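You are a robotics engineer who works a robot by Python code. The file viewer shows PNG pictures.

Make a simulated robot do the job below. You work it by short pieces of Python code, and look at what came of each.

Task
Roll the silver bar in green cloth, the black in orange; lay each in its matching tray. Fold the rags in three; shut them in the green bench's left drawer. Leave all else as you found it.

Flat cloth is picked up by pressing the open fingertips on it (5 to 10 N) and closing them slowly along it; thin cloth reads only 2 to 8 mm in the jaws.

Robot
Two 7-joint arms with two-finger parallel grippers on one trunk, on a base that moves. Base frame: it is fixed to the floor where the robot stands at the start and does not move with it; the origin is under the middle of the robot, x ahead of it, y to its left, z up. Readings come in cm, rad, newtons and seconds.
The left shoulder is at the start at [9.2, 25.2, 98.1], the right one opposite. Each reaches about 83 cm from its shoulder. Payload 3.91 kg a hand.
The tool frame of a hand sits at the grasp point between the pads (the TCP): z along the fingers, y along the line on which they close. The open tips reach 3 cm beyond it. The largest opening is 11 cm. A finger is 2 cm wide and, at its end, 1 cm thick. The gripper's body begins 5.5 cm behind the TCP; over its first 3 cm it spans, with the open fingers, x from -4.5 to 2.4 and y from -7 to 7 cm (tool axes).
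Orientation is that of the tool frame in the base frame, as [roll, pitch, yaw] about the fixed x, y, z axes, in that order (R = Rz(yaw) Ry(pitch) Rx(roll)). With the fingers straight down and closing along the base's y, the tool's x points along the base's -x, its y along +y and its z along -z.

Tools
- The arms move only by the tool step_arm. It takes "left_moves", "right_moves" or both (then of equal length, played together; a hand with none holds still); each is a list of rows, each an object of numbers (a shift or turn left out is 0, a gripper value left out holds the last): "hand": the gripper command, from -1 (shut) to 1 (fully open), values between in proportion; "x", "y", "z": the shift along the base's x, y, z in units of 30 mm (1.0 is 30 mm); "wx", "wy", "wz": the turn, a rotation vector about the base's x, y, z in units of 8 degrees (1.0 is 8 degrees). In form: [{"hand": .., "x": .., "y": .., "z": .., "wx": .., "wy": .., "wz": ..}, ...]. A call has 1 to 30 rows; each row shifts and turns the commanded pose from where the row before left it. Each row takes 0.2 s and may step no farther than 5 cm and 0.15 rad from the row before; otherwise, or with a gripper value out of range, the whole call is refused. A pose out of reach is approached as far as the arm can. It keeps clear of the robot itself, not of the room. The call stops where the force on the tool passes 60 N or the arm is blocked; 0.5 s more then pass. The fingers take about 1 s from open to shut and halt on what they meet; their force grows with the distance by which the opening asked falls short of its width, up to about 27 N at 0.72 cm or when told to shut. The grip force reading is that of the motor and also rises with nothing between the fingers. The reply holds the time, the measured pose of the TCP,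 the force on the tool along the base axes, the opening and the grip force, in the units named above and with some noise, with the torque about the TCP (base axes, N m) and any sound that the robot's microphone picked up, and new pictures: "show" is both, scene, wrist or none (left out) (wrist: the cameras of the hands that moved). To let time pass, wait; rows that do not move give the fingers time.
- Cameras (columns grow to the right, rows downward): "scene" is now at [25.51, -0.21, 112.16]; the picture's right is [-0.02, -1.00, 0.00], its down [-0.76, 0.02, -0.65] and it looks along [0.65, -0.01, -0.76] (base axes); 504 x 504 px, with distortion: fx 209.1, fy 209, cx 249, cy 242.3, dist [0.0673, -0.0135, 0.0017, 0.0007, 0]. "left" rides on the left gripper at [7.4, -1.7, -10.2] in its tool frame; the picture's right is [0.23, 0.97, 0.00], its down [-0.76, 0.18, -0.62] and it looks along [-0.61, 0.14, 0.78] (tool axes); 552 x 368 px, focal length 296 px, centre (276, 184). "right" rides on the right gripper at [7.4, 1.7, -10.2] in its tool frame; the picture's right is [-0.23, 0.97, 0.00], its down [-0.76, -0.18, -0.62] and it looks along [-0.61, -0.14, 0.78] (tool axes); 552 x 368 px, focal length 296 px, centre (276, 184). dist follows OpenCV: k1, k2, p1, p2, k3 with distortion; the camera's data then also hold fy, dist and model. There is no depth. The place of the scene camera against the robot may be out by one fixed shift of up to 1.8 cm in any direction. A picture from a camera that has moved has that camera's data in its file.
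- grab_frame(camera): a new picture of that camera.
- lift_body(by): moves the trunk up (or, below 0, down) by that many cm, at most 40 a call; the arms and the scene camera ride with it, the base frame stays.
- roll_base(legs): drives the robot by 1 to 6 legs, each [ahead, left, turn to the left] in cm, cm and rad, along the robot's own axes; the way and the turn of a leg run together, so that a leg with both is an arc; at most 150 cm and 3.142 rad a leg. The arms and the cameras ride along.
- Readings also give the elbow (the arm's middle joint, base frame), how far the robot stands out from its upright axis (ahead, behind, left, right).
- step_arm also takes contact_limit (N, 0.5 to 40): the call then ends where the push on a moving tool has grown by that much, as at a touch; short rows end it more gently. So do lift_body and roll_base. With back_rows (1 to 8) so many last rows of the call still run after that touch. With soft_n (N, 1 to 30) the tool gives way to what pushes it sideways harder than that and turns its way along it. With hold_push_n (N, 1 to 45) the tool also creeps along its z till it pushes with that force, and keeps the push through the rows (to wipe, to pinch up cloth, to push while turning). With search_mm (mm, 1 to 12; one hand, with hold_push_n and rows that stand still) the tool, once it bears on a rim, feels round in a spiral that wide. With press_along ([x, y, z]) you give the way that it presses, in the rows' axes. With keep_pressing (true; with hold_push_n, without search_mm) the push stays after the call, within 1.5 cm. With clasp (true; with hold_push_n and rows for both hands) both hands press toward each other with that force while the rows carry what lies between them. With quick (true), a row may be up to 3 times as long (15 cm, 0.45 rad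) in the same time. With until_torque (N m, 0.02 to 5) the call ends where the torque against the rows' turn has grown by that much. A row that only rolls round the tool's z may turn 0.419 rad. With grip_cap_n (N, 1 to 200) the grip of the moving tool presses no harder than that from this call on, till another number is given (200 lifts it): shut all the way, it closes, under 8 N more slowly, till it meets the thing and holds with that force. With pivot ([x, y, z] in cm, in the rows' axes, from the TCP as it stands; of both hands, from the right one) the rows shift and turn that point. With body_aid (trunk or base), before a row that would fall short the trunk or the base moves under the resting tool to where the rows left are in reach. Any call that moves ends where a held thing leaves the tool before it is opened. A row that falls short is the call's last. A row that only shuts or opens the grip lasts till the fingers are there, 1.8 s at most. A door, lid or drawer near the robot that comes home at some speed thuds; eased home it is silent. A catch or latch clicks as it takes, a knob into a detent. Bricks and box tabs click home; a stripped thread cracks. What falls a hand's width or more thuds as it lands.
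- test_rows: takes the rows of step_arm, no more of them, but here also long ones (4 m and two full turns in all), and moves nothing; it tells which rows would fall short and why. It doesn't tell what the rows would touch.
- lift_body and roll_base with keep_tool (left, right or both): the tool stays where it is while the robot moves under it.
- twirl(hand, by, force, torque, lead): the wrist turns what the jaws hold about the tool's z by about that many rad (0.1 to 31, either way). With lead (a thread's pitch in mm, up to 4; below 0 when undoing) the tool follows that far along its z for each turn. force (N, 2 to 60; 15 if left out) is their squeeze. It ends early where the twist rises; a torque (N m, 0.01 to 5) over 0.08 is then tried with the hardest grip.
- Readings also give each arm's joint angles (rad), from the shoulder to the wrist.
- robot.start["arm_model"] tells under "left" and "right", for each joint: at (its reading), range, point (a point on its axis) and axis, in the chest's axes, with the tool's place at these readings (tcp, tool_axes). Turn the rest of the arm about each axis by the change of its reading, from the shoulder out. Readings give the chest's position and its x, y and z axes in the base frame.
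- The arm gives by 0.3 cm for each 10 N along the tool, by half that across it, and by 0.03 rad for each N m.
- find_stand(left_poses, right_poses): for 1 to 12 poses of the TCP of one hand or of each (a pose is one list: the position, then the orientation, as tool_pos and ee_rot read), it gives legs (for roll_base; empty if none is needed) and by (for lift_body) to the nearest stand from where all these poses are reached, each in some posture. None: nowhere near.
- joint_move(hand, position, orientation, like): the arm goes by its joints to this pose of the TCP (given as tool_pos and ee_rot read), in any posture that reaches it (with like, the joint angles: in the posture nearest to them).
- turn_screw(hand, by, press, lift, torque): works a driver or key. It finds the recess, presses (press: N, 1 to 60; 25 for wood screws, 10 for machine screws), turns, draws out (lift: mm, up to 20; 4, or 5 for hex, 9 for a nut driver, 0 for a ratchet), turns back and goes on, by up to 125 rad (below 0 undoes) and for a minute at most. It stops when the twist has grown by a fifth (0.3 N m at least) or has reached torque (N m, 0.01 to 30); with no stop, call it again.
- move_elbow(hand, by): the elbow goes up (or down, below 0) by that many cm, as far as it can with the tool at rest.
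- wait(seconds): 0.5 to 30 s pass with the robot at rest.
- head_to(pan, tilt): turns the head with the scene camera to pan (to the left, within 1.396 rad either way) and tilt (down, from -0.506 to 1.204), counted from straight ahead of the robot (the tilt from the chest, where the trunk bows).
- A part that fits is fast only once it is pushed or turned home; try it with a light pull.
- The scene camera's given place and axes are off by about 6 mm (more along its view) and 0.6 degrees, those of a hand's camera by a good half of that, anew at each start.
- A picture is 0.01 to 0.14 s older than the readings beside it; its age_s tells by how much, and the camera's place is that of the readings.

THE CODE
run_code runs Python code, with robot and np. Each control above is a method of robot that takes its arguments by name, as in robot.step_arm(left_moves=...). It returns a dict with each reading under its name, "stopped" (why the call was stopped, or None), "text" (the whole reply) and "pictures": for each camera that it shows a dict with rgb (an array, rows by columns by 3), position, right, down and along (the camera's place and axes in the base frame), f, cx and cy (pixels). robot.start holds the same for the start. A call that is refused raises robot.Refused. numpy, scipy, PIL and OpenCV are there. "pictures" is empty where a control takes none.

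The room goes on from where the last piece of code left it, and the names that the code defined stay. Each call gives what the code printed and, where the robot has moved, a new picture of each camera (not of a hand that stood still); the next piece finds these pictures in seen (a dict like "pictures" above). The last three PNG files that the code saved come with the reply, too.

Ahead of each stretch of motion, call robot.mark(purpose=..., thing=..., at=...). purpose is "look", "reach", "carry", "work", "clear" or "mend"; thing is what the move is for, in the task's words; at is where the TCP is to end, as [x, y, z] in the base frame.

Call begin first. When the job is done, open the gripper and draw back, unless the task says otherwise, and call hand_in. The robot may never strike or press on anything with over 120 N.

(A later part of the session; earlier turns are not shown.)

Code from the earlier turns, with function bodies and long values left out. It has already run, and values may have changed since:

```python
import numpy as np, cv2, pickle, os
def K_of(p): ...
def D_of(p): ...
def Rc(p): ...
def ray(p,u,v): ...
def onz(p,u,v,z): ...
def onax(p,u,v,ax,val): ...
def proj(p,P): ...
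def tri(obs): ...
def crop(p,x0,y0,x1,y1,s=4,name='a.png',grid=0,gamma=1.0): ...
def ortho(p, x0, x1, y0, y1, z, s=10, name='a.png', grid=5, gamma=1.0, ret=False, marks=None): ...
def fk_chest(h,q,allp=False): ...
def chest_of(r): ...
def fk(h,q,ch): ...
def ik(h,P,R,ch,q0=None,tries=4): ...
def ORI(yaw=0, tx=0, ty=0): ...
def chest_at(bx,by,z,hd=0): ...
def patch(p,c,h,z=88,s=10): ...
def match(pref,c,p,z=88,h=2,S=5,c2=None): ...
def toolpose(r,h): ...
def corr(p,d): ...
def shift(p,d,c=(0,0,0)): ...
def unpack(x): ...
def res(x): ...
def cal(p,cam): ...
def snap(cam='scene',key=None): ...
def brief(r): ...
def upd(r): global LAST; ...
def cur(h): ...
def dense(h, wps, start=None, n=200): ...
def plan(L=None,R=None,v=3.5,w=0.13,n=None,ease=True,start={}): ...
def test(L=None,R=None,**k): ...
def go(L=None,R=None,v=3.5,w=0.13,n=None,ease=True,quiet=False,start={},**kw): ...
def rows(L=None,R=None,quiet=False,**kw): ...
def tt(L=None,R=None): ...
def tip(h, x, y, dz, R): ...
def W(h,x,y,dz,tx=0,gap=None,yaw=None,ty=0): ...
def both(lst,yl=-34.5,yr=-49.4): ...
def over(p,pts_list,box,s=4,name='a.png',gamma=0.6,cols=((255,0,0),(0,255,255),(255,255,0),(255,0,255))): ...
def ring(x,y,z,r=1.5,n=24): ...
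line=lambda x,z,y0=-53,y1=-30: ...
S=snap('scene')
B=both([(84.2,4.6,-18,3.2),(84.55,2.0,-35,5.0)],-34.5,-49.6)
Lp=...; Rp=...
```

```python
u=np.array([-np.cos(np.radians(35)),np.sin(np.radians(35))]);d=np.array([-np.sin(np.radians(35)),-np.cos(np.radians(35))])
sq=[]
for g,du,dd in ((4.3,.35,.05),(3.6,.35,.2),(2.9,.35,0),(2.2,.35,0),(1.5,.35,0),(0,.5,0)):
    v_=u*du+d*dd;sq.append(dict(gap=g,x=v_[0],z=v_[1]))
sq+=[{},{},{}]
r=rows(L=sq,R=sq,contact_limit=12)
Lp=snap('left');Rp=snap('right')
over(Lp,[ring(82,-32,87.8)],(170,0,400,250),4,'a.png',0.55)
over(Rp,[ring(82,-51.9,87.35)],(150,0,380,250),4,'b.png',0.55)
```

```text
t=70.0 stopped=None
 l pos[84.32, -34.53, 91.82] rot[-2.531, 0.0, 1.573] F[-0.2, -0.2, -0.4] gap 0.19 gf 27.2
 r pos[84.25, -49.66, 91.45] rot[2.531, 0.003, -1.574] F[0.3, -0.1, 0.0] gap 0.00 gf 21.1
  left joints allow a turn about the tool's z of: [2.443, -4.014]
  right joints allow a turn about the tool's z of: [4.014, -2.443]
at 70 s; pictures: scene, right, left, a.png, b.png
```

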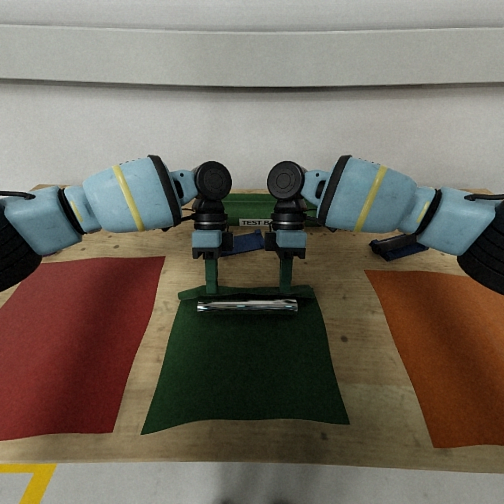

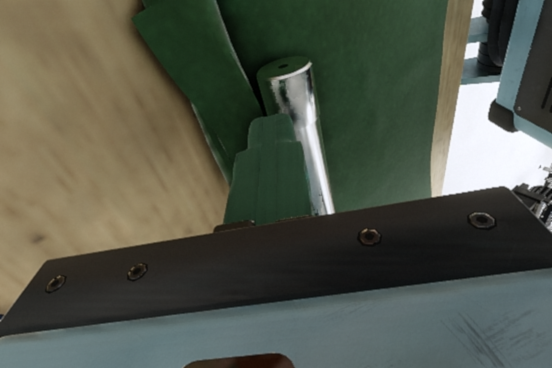

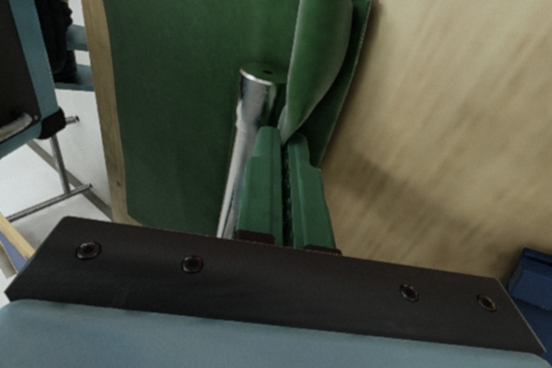

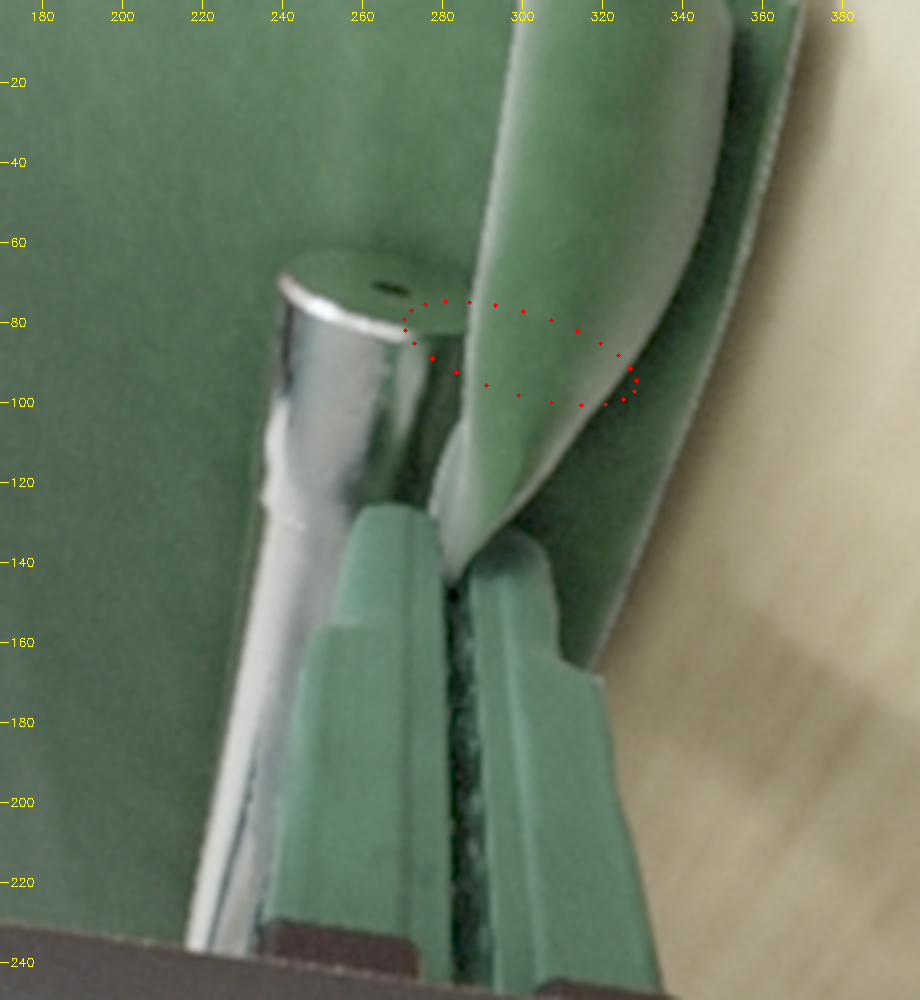

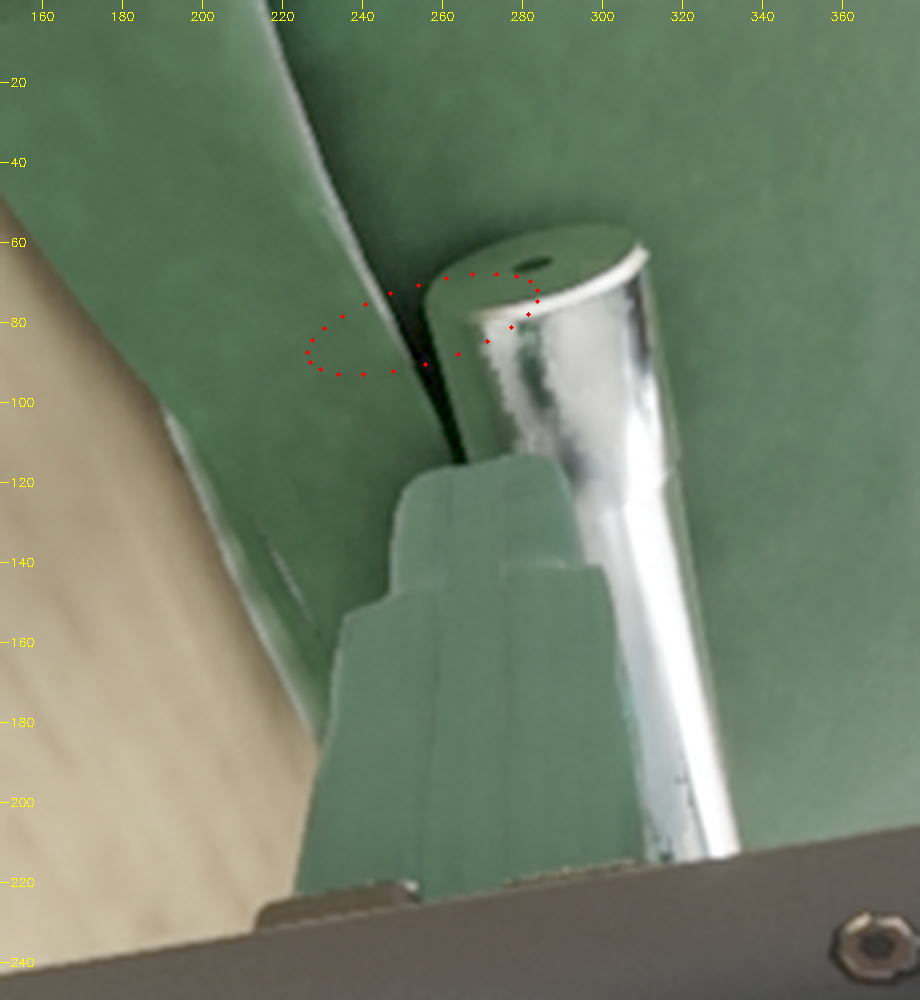

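```python
S=snap('scene');Rp=snap('right')
ortho(S,72,94,-60,-24,87.5,40,'a.png',1,0.55)
ortho(Rp,74,92,-60,-40,87,50,'b.png',1,0.6)
crop(Rp,100,0,380,250,4,'c.png',20,0.55)
```

```text
at 70 s; pictures: a.png, b.png, c.png
```

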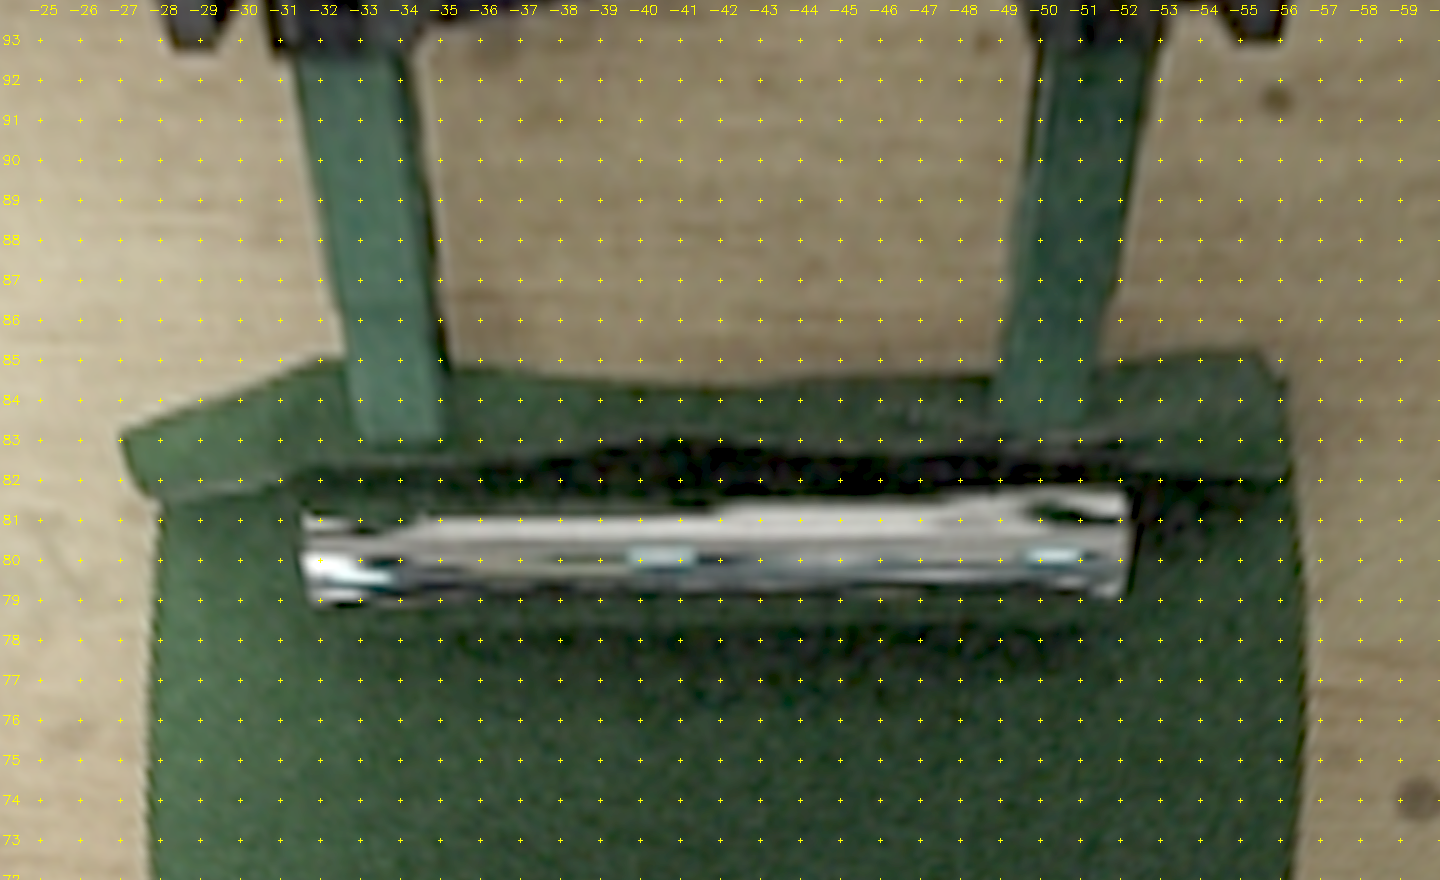

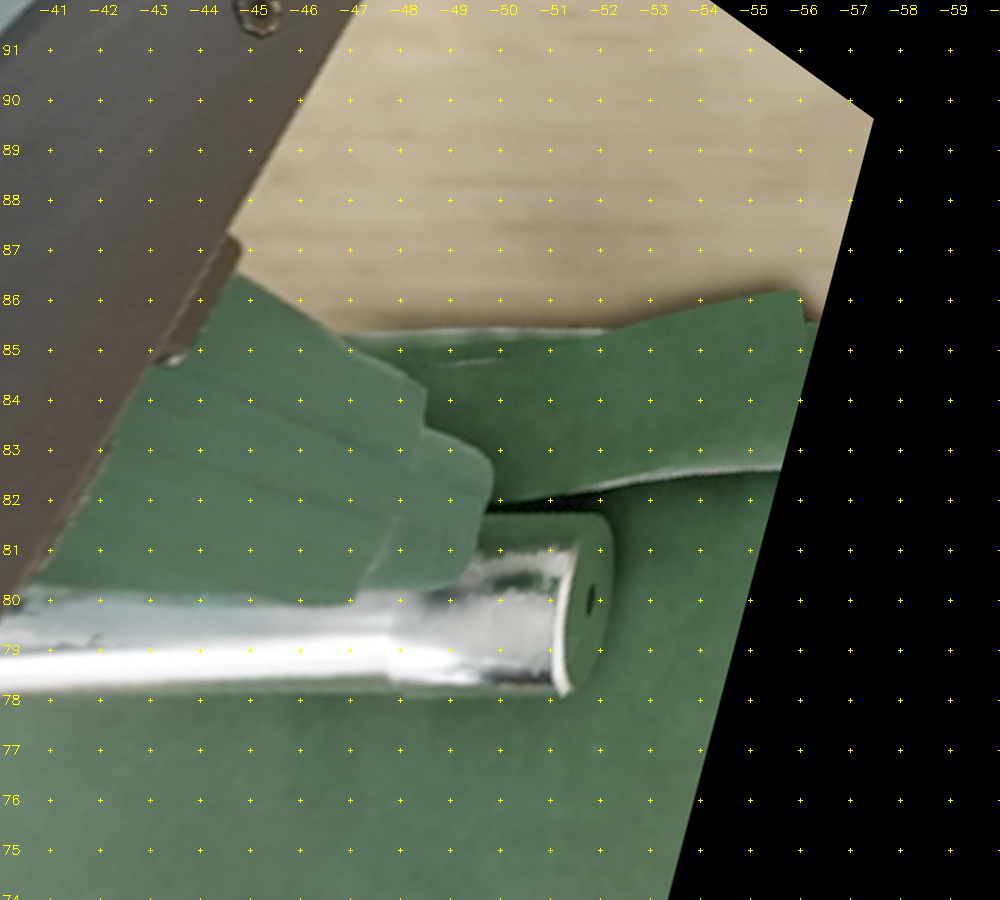

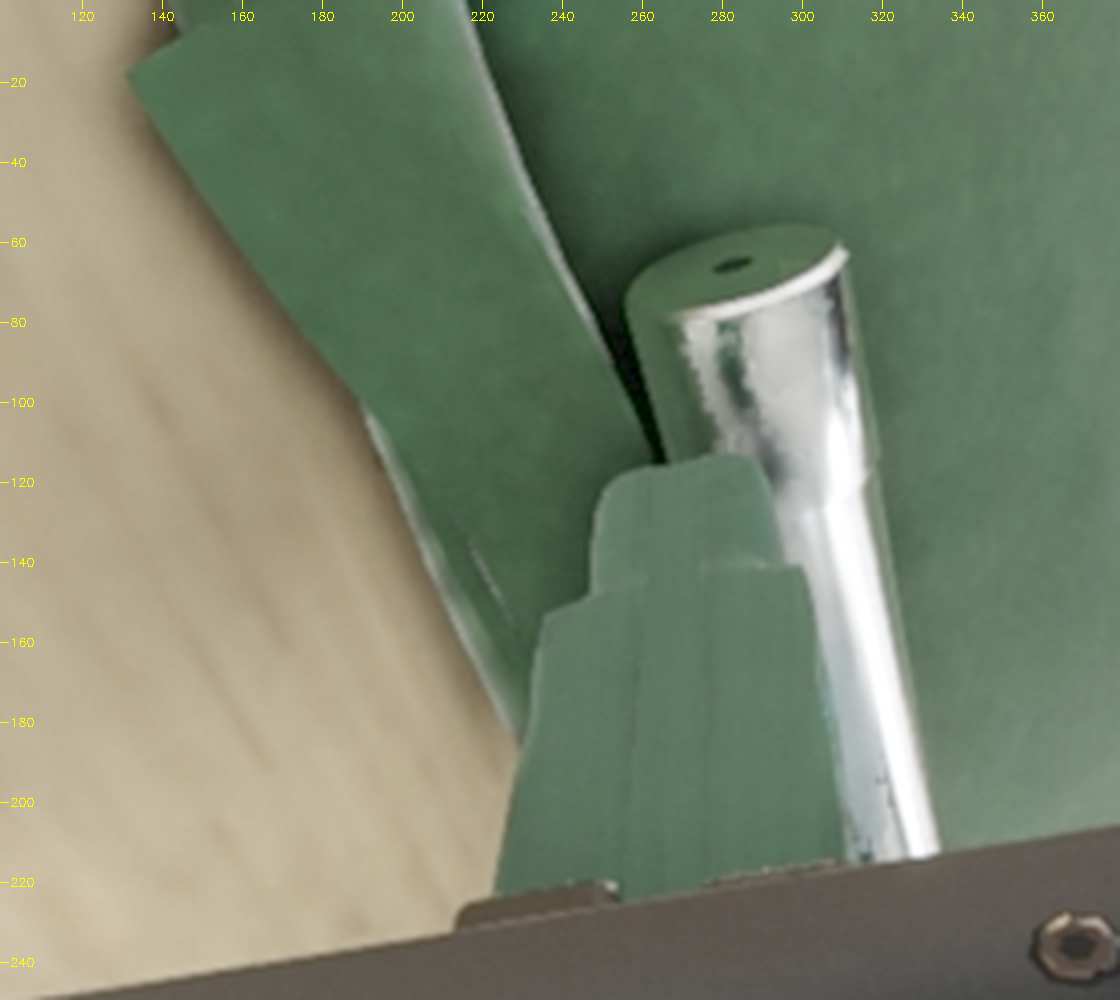

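```python
robot.mark(purpose="mend",thing="green cloth",at=[90,-53.5,88.9])
Lw=[W('left',85,-34.5,3.2,-22),W('left',87.5,-34.5,2.0,-10)]
Rw=[W('right',83.8,-52.2,3.8,-12,0.9),W('right',84.3,-53.5,0.5,0,0.9)]
if 'every row' in tt(Lw,Rw):
    r=go(L=Lw,R=Rw,v=1.3,w=.11,quiet=True)
    Rp=snap('right');crop(Rp,100,0,380,250,4,'c.png',20,0.55)
    r=rows(R=[{},{},{},{}]+[dict(x=.5)]+[dict(x=.9)]*5+[dict(x=.5)],hold_push_n=3)
S=snap('scene');Rp=snap('right')
ortho(S,72,98,-60,-24,86.3,40,'a.png',1,0.55)
ortho(Rp,76,96,-60,-40,85.9,50,'b.png',1,0.6)
```

```text
5 rows: every row is in reach
t=75.1 stopped=None
 l pos[88.03, -34.5, 91.33] rot[-2.965, 0.0, 1.572] F[-0.2, -0.1, 0.0] gap 0.19 gf 27.0
 r pos[89.69, -53.48, 88.8] rot[3.138, 0.0, -1.569] F[-0.8, 0.7, 3.6] gap 0.81 gf 0.1
  right joints allow a turn about the tool's z of: [3.316, -2.443]
at 75 s; pictures: scene, right, left, c.png, a.png, b.png
```

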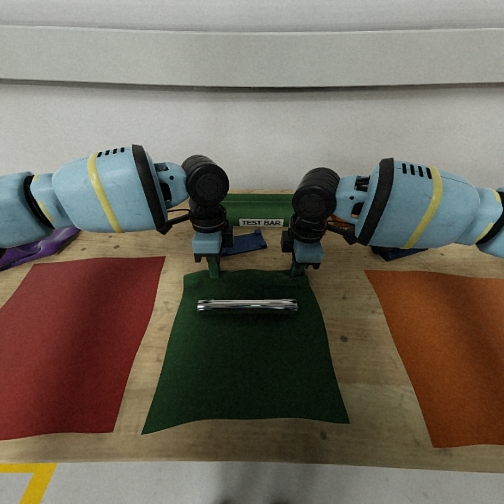

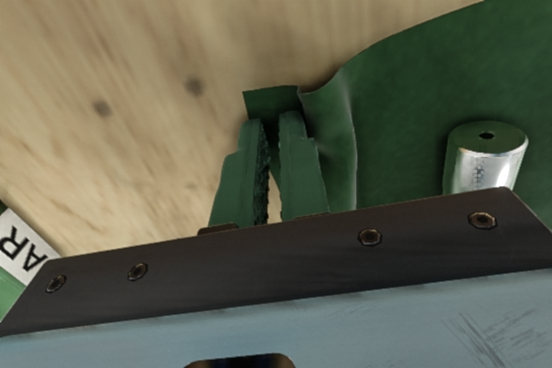

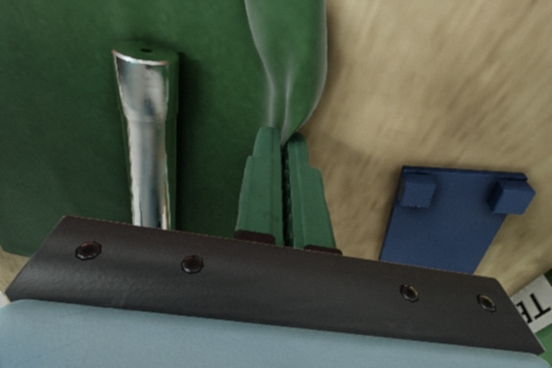

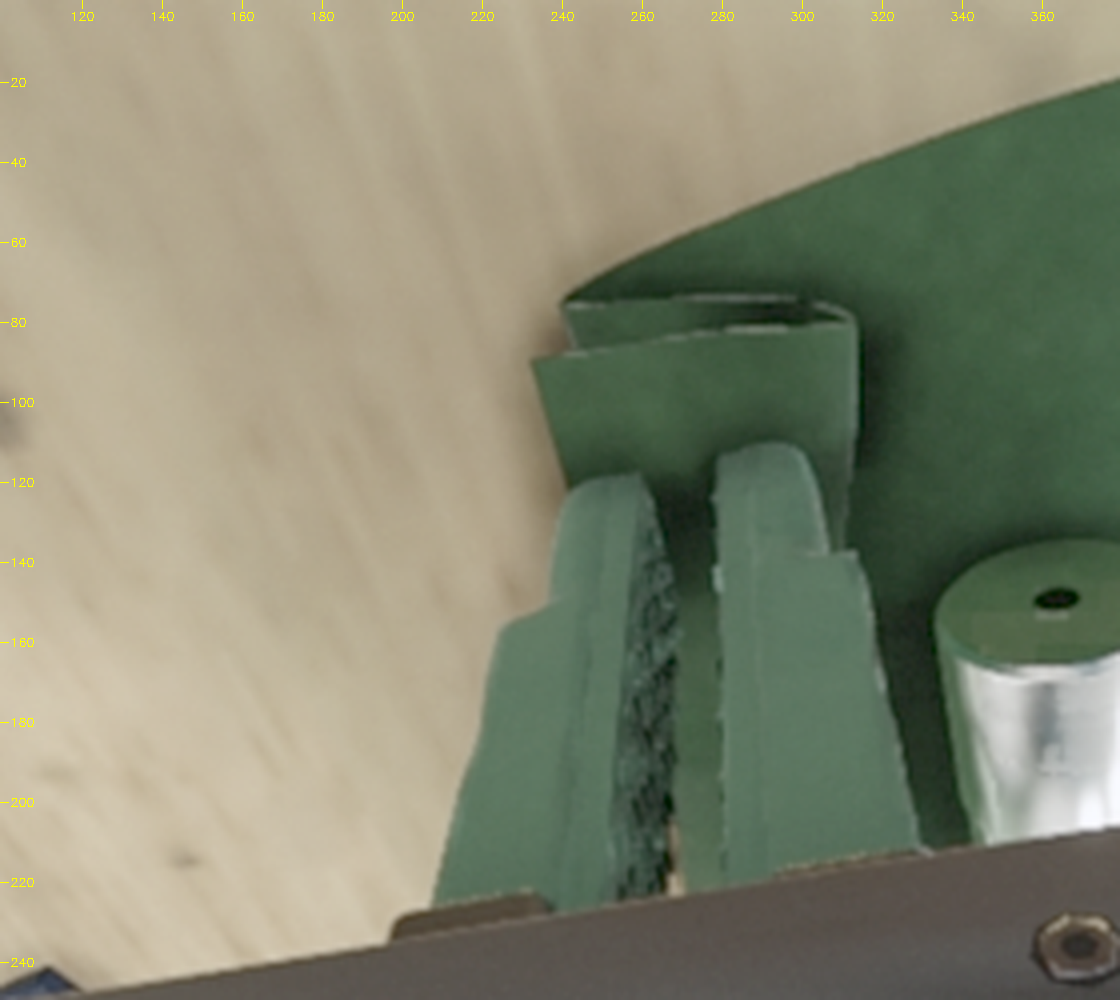

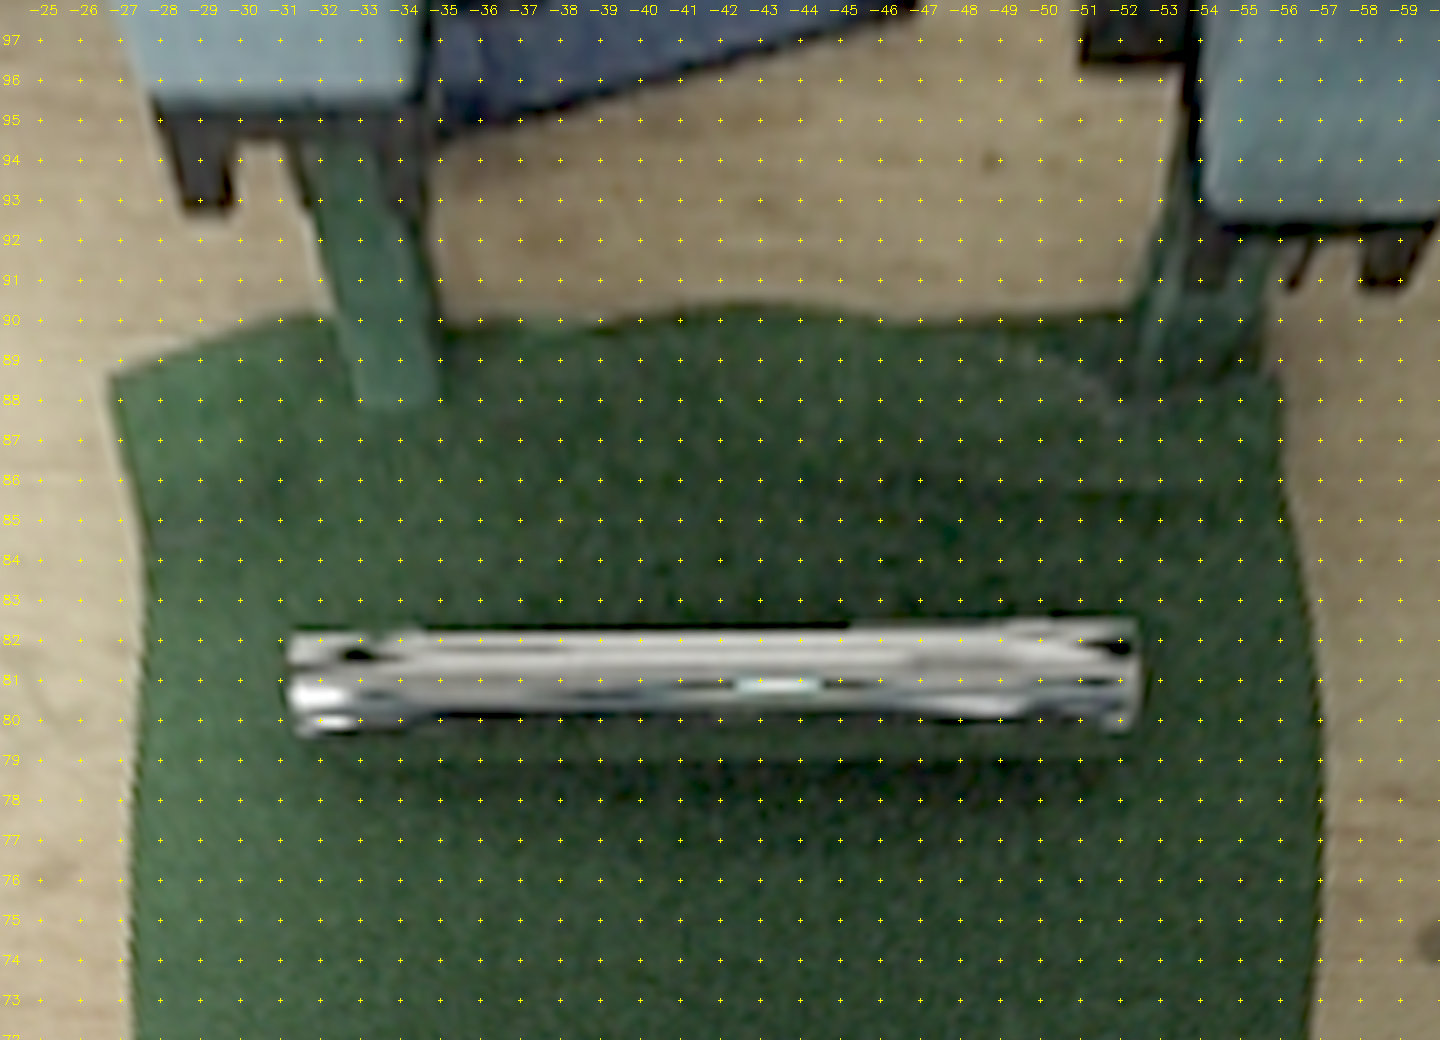

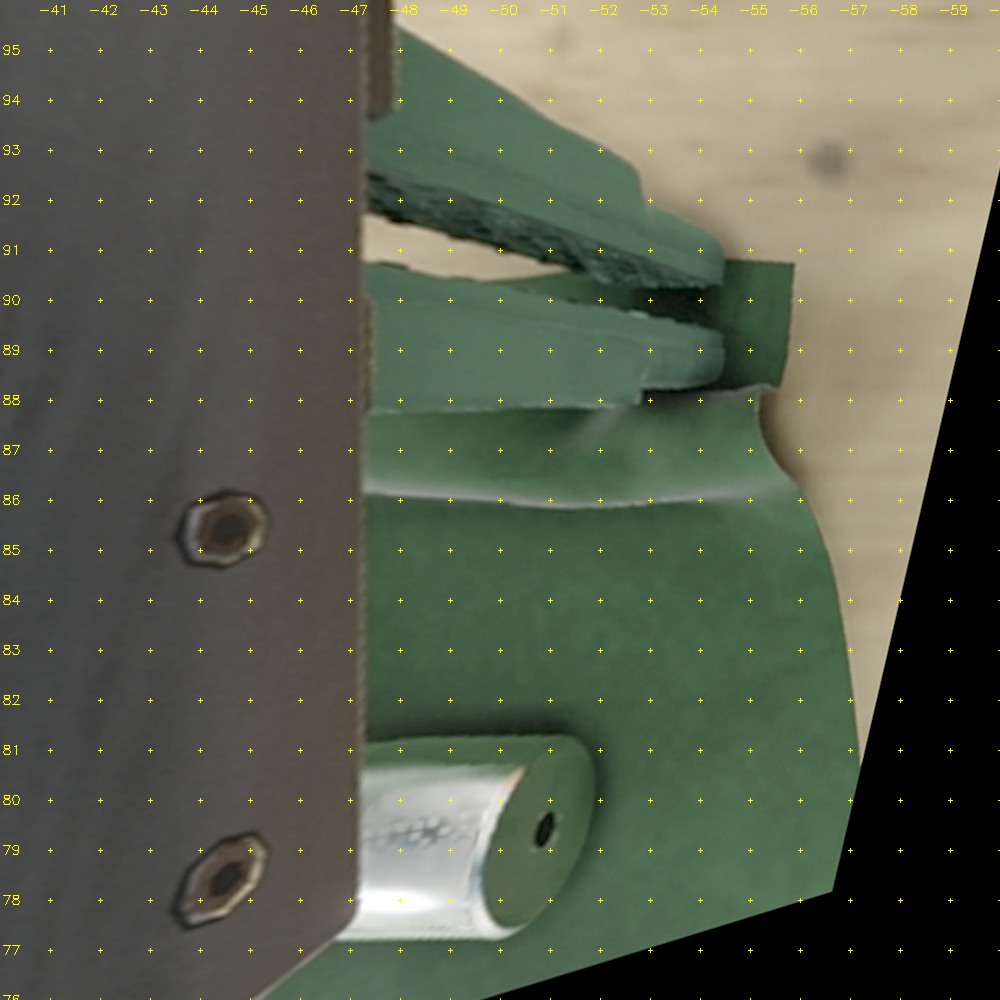

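```python
robot.mark(purpose="mend",thing="green cloth",at=[88.7,-52.5,88.8])
r=rows(R=[dict(z=.6,gap=1.6,x=-.3,y=.3),dict(gap=2.6,x=-.55,y=.6),dict(z=-.45)],quiet=True)
def pinch_rows(g0,shift=(0,0)):
    gs=list(np.arange(g0-.55,1.25,-.55))+[0];n=len(gs)
    return [{},{}]+[dict(gap=float(g),x=shift[0]/n,y=shift[1]/n) for g in gs]+[{},{},{}]
r=rows(R=[{}]+pinch_rows(2.6,(-.4,0)),hold_push_n=6)
Rp=snap('right');crop(Rp,140,0,420,250,4,'c.png',20,0.55)
```

```text
t=78.2 stopped=None
 l pos[88.02, -34.5, 91.36] rot[-2.967, 0.0, 1.572] F[-0.4, -0.1, -0.3] gap 0.19 gf 26.9
 r pos[88.57, -52.53, 88.8] rot[-3.136, 0.002, -1.567] F[0.8, 1.3, 5.6] gap 0.16 gf 27.0
  right joints allow a turn about the tool's z of: [3.316, -2.618]
at 78 s; pictures: scene, right, c.png
```

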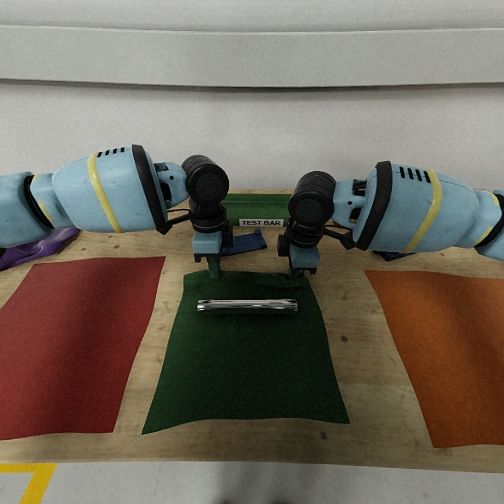

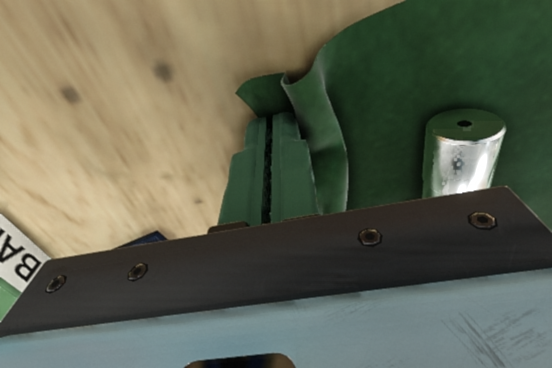

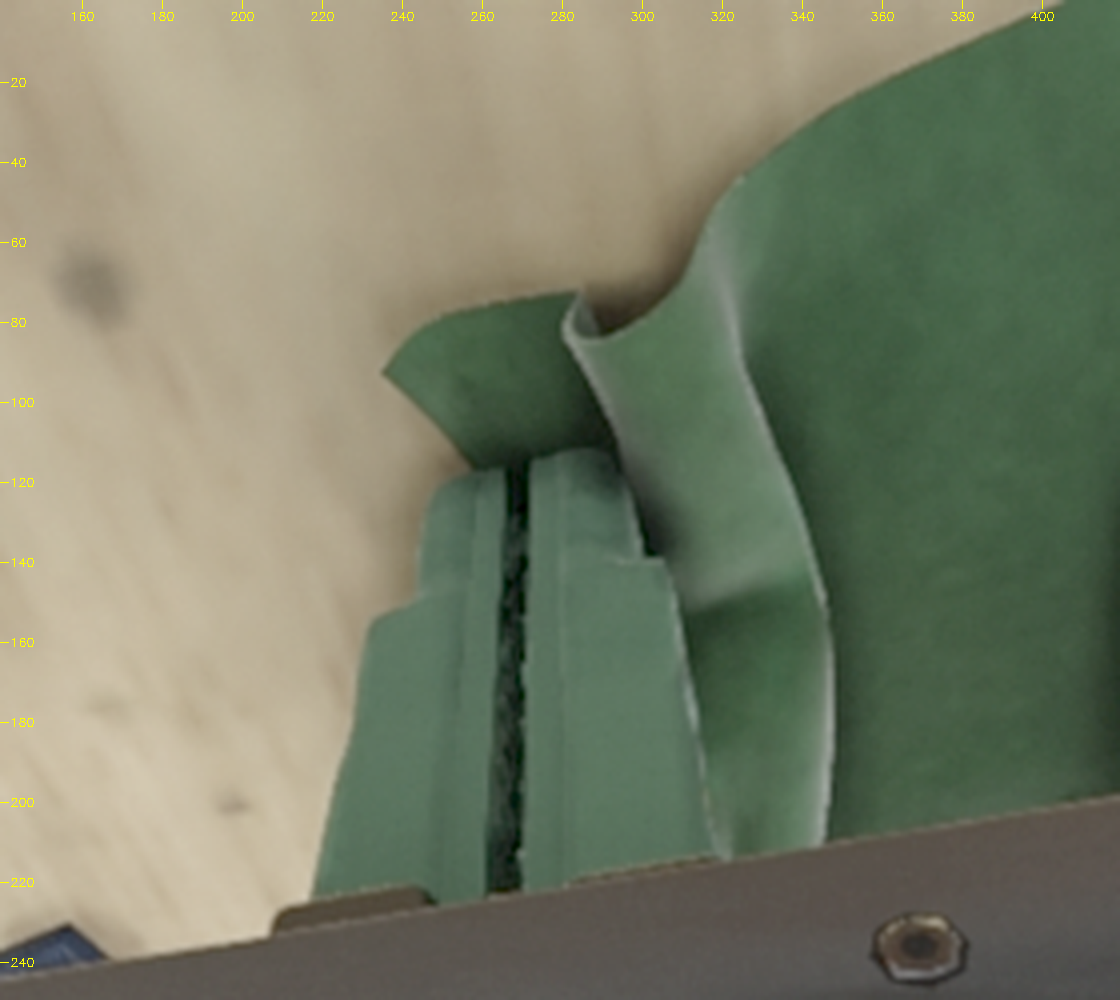

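```python
robot.mark(purpose="work",thing="green cloth",at=[73.5,-52.5,91.5])
Lw=[W('left',86.5,-34.4,5.8,0),W('left',81.6,-34.3,7.6,12),W('left',77.6,-34.3,6.2,24),W('left',76.0,-34.3,3.6,32)]
Rw=[W('right',87.0,-52.5,6.3,0),W('right',81.6,-52.5,8.4,12),W('right',77.0,-52.5,6.8,24),W('right',75.1,-52.5,3.6,32)]
if 'every row' in tt(Lw,Rw):
    r=go(L=Lw,R=Rw,v=1.8,w=.1)
Lp=snap('left');Rp=snap('right');S=snap('scene')
over(Lp,[ring(79.8,-32,87.8)],(170,0,430,250),4,'a.png',0.55)
over(Rp,[ring(80.2,-51.9,87.35)],(110,0,370,250),4,'b.png',0.55)
ortho(S,68,90,-60,-24,88,30,'c.png',1,0.55)
```

```text
6 rows: right hand would fall short: row 6 (row 6: joint 4 at its end (1 is at the shoulder); short by 0.4 cm and 0.017 rad; the last pose is in reach with the trunk moved by 5.0 cm; with body_aid the robot looks for a place from which the rows are in reach)
at 78 s; pictures: scene, a.png, b.png, c.png
```

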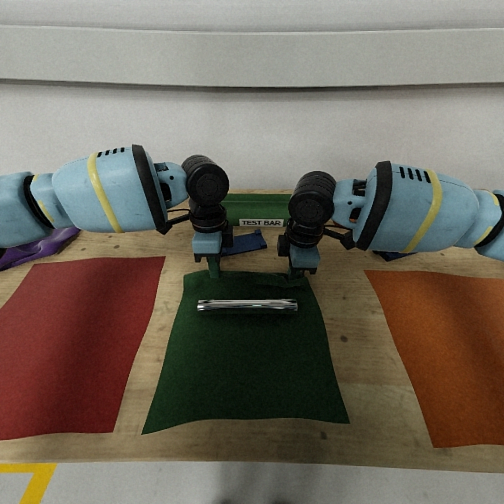

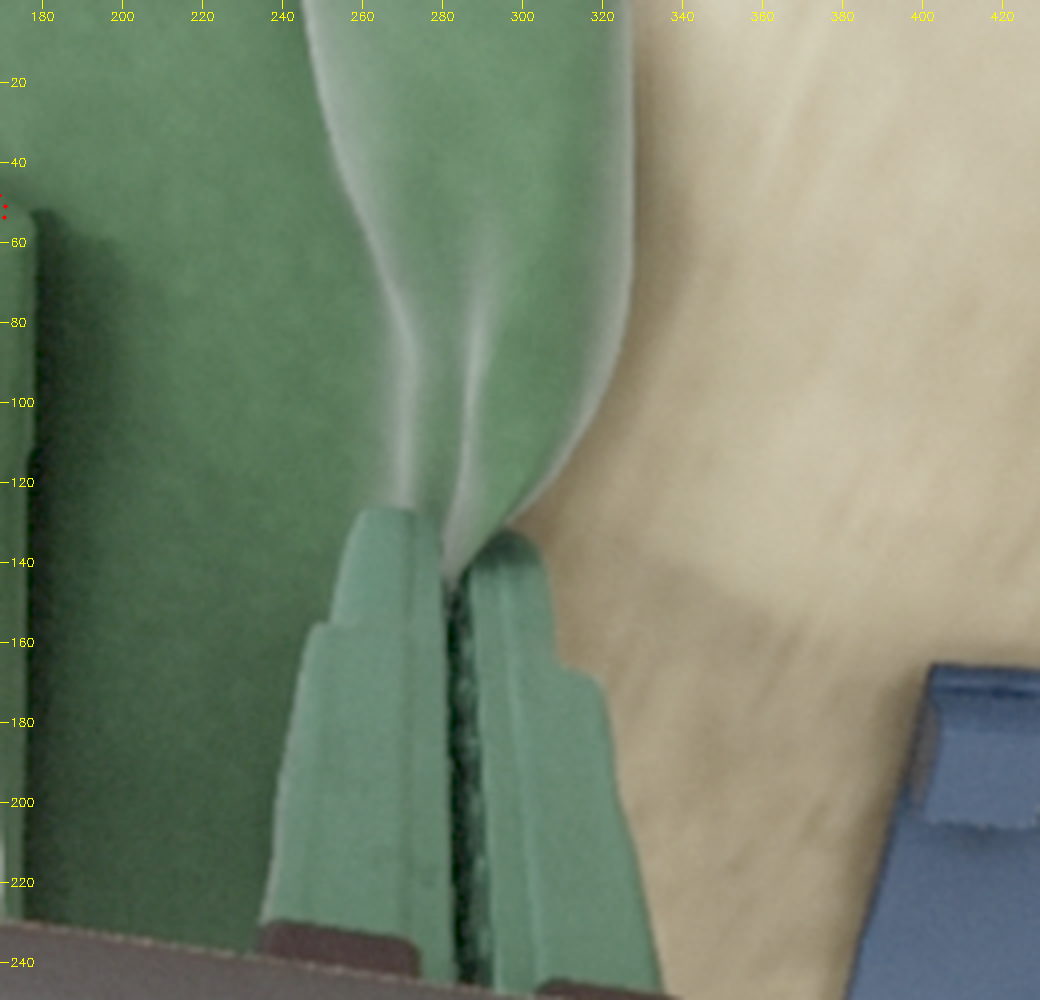

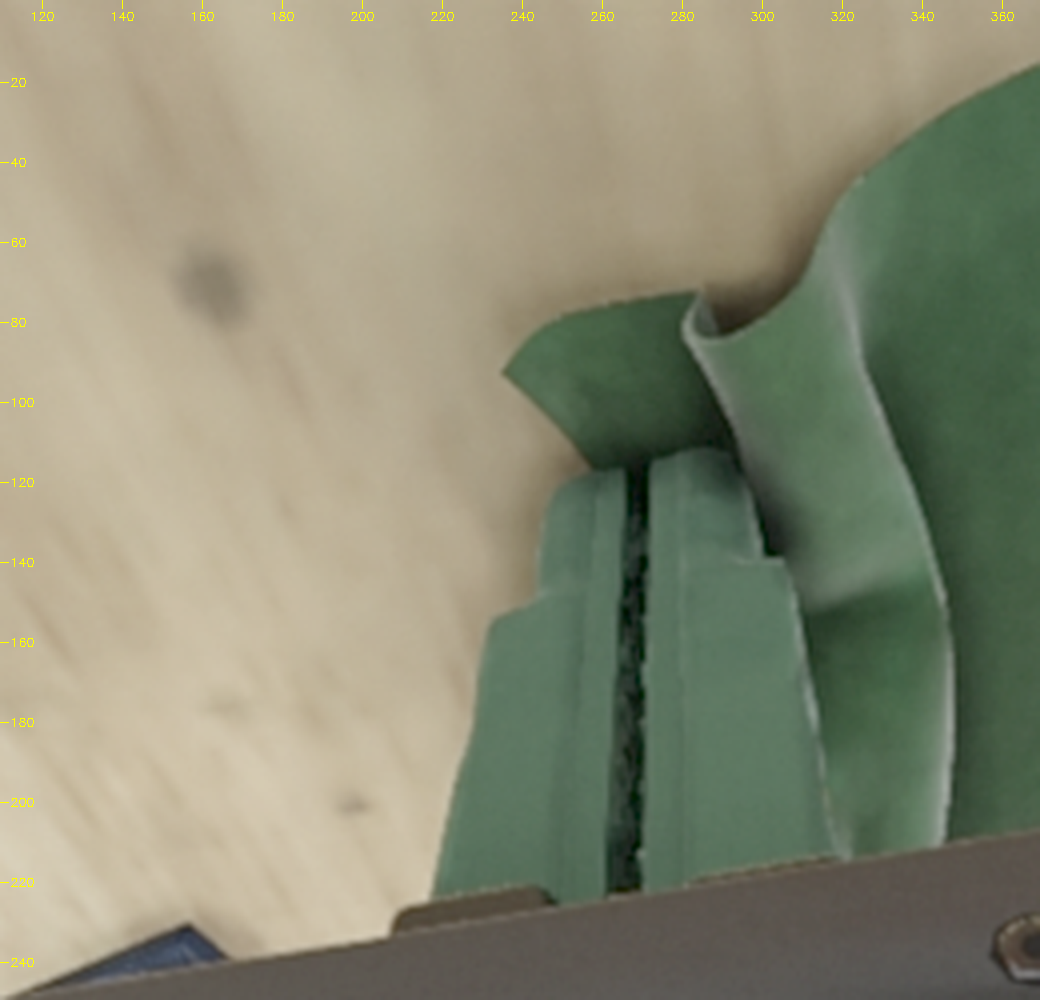

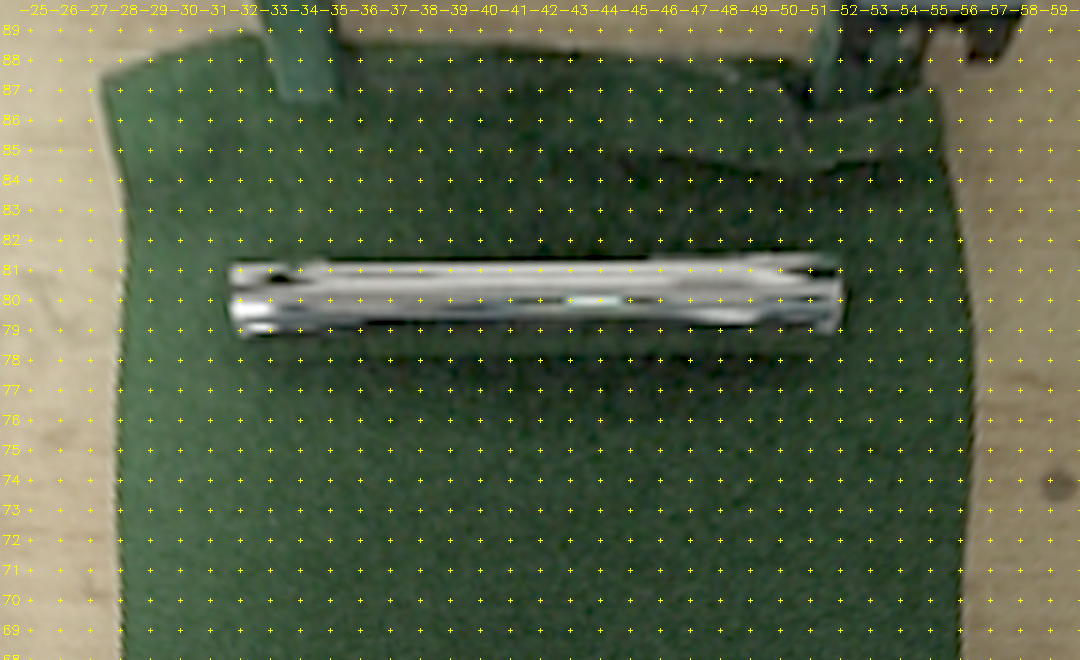

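```python
Lw=[W('left',86.5,-34.4,5.8,0),W('left',81.6,-34.3,7.6,10),W('left',77.6,-34.3,6.2,18),W('left',76.0,-34.3,3.6,22)]
Rw=[W('right',87.0,-52.5,6.3,0),W('right',81.6,-52.5,8.4,10),W('right',77.0,-52.5,6.8,18),W('right',75.1,-52.5,3.6,22)]
if 'every row' in tt(Lw,Rw):
    r=go(L=Lw,R=Rw,v=1.8,w=.1)
    Lp=snap('left');Rp=snap('right');S=snap('scene')
    over(Lp,[ring(79.8,-32,87.8)],(170,0,430,250),4,'a.png',0.55)
    over(Rp,[ring(80.2,-51.9,87.35)],(110,0,370,250),4,'b.png',0.55)
    ortho(S,68,90,-60,-24,88,30,'c.png',1,0.55)
```

```text
6 rows: every row is in reach
t=81.5 stopped=None
 l pos[74.86, -34.33, 92.65] rot[2.76, 0.0, 1.567] F[0.3, -0.2, -0.2] gap 0.19 gf 26.7
 r pos[73.91, -52.49, 91.94] rot[-2.765, 0.0, -1.573] F[0.2, 0.2, -0.4] gap 0.16 gf 26.7
  left joints allow a turn about the tool's z of: [3.665, -2.793]
  right joints allow a turn about the tool's z of: [2.793, -3.84]
at 82 s; pictures: scene, right, left, a.png, b.png, c.png
```

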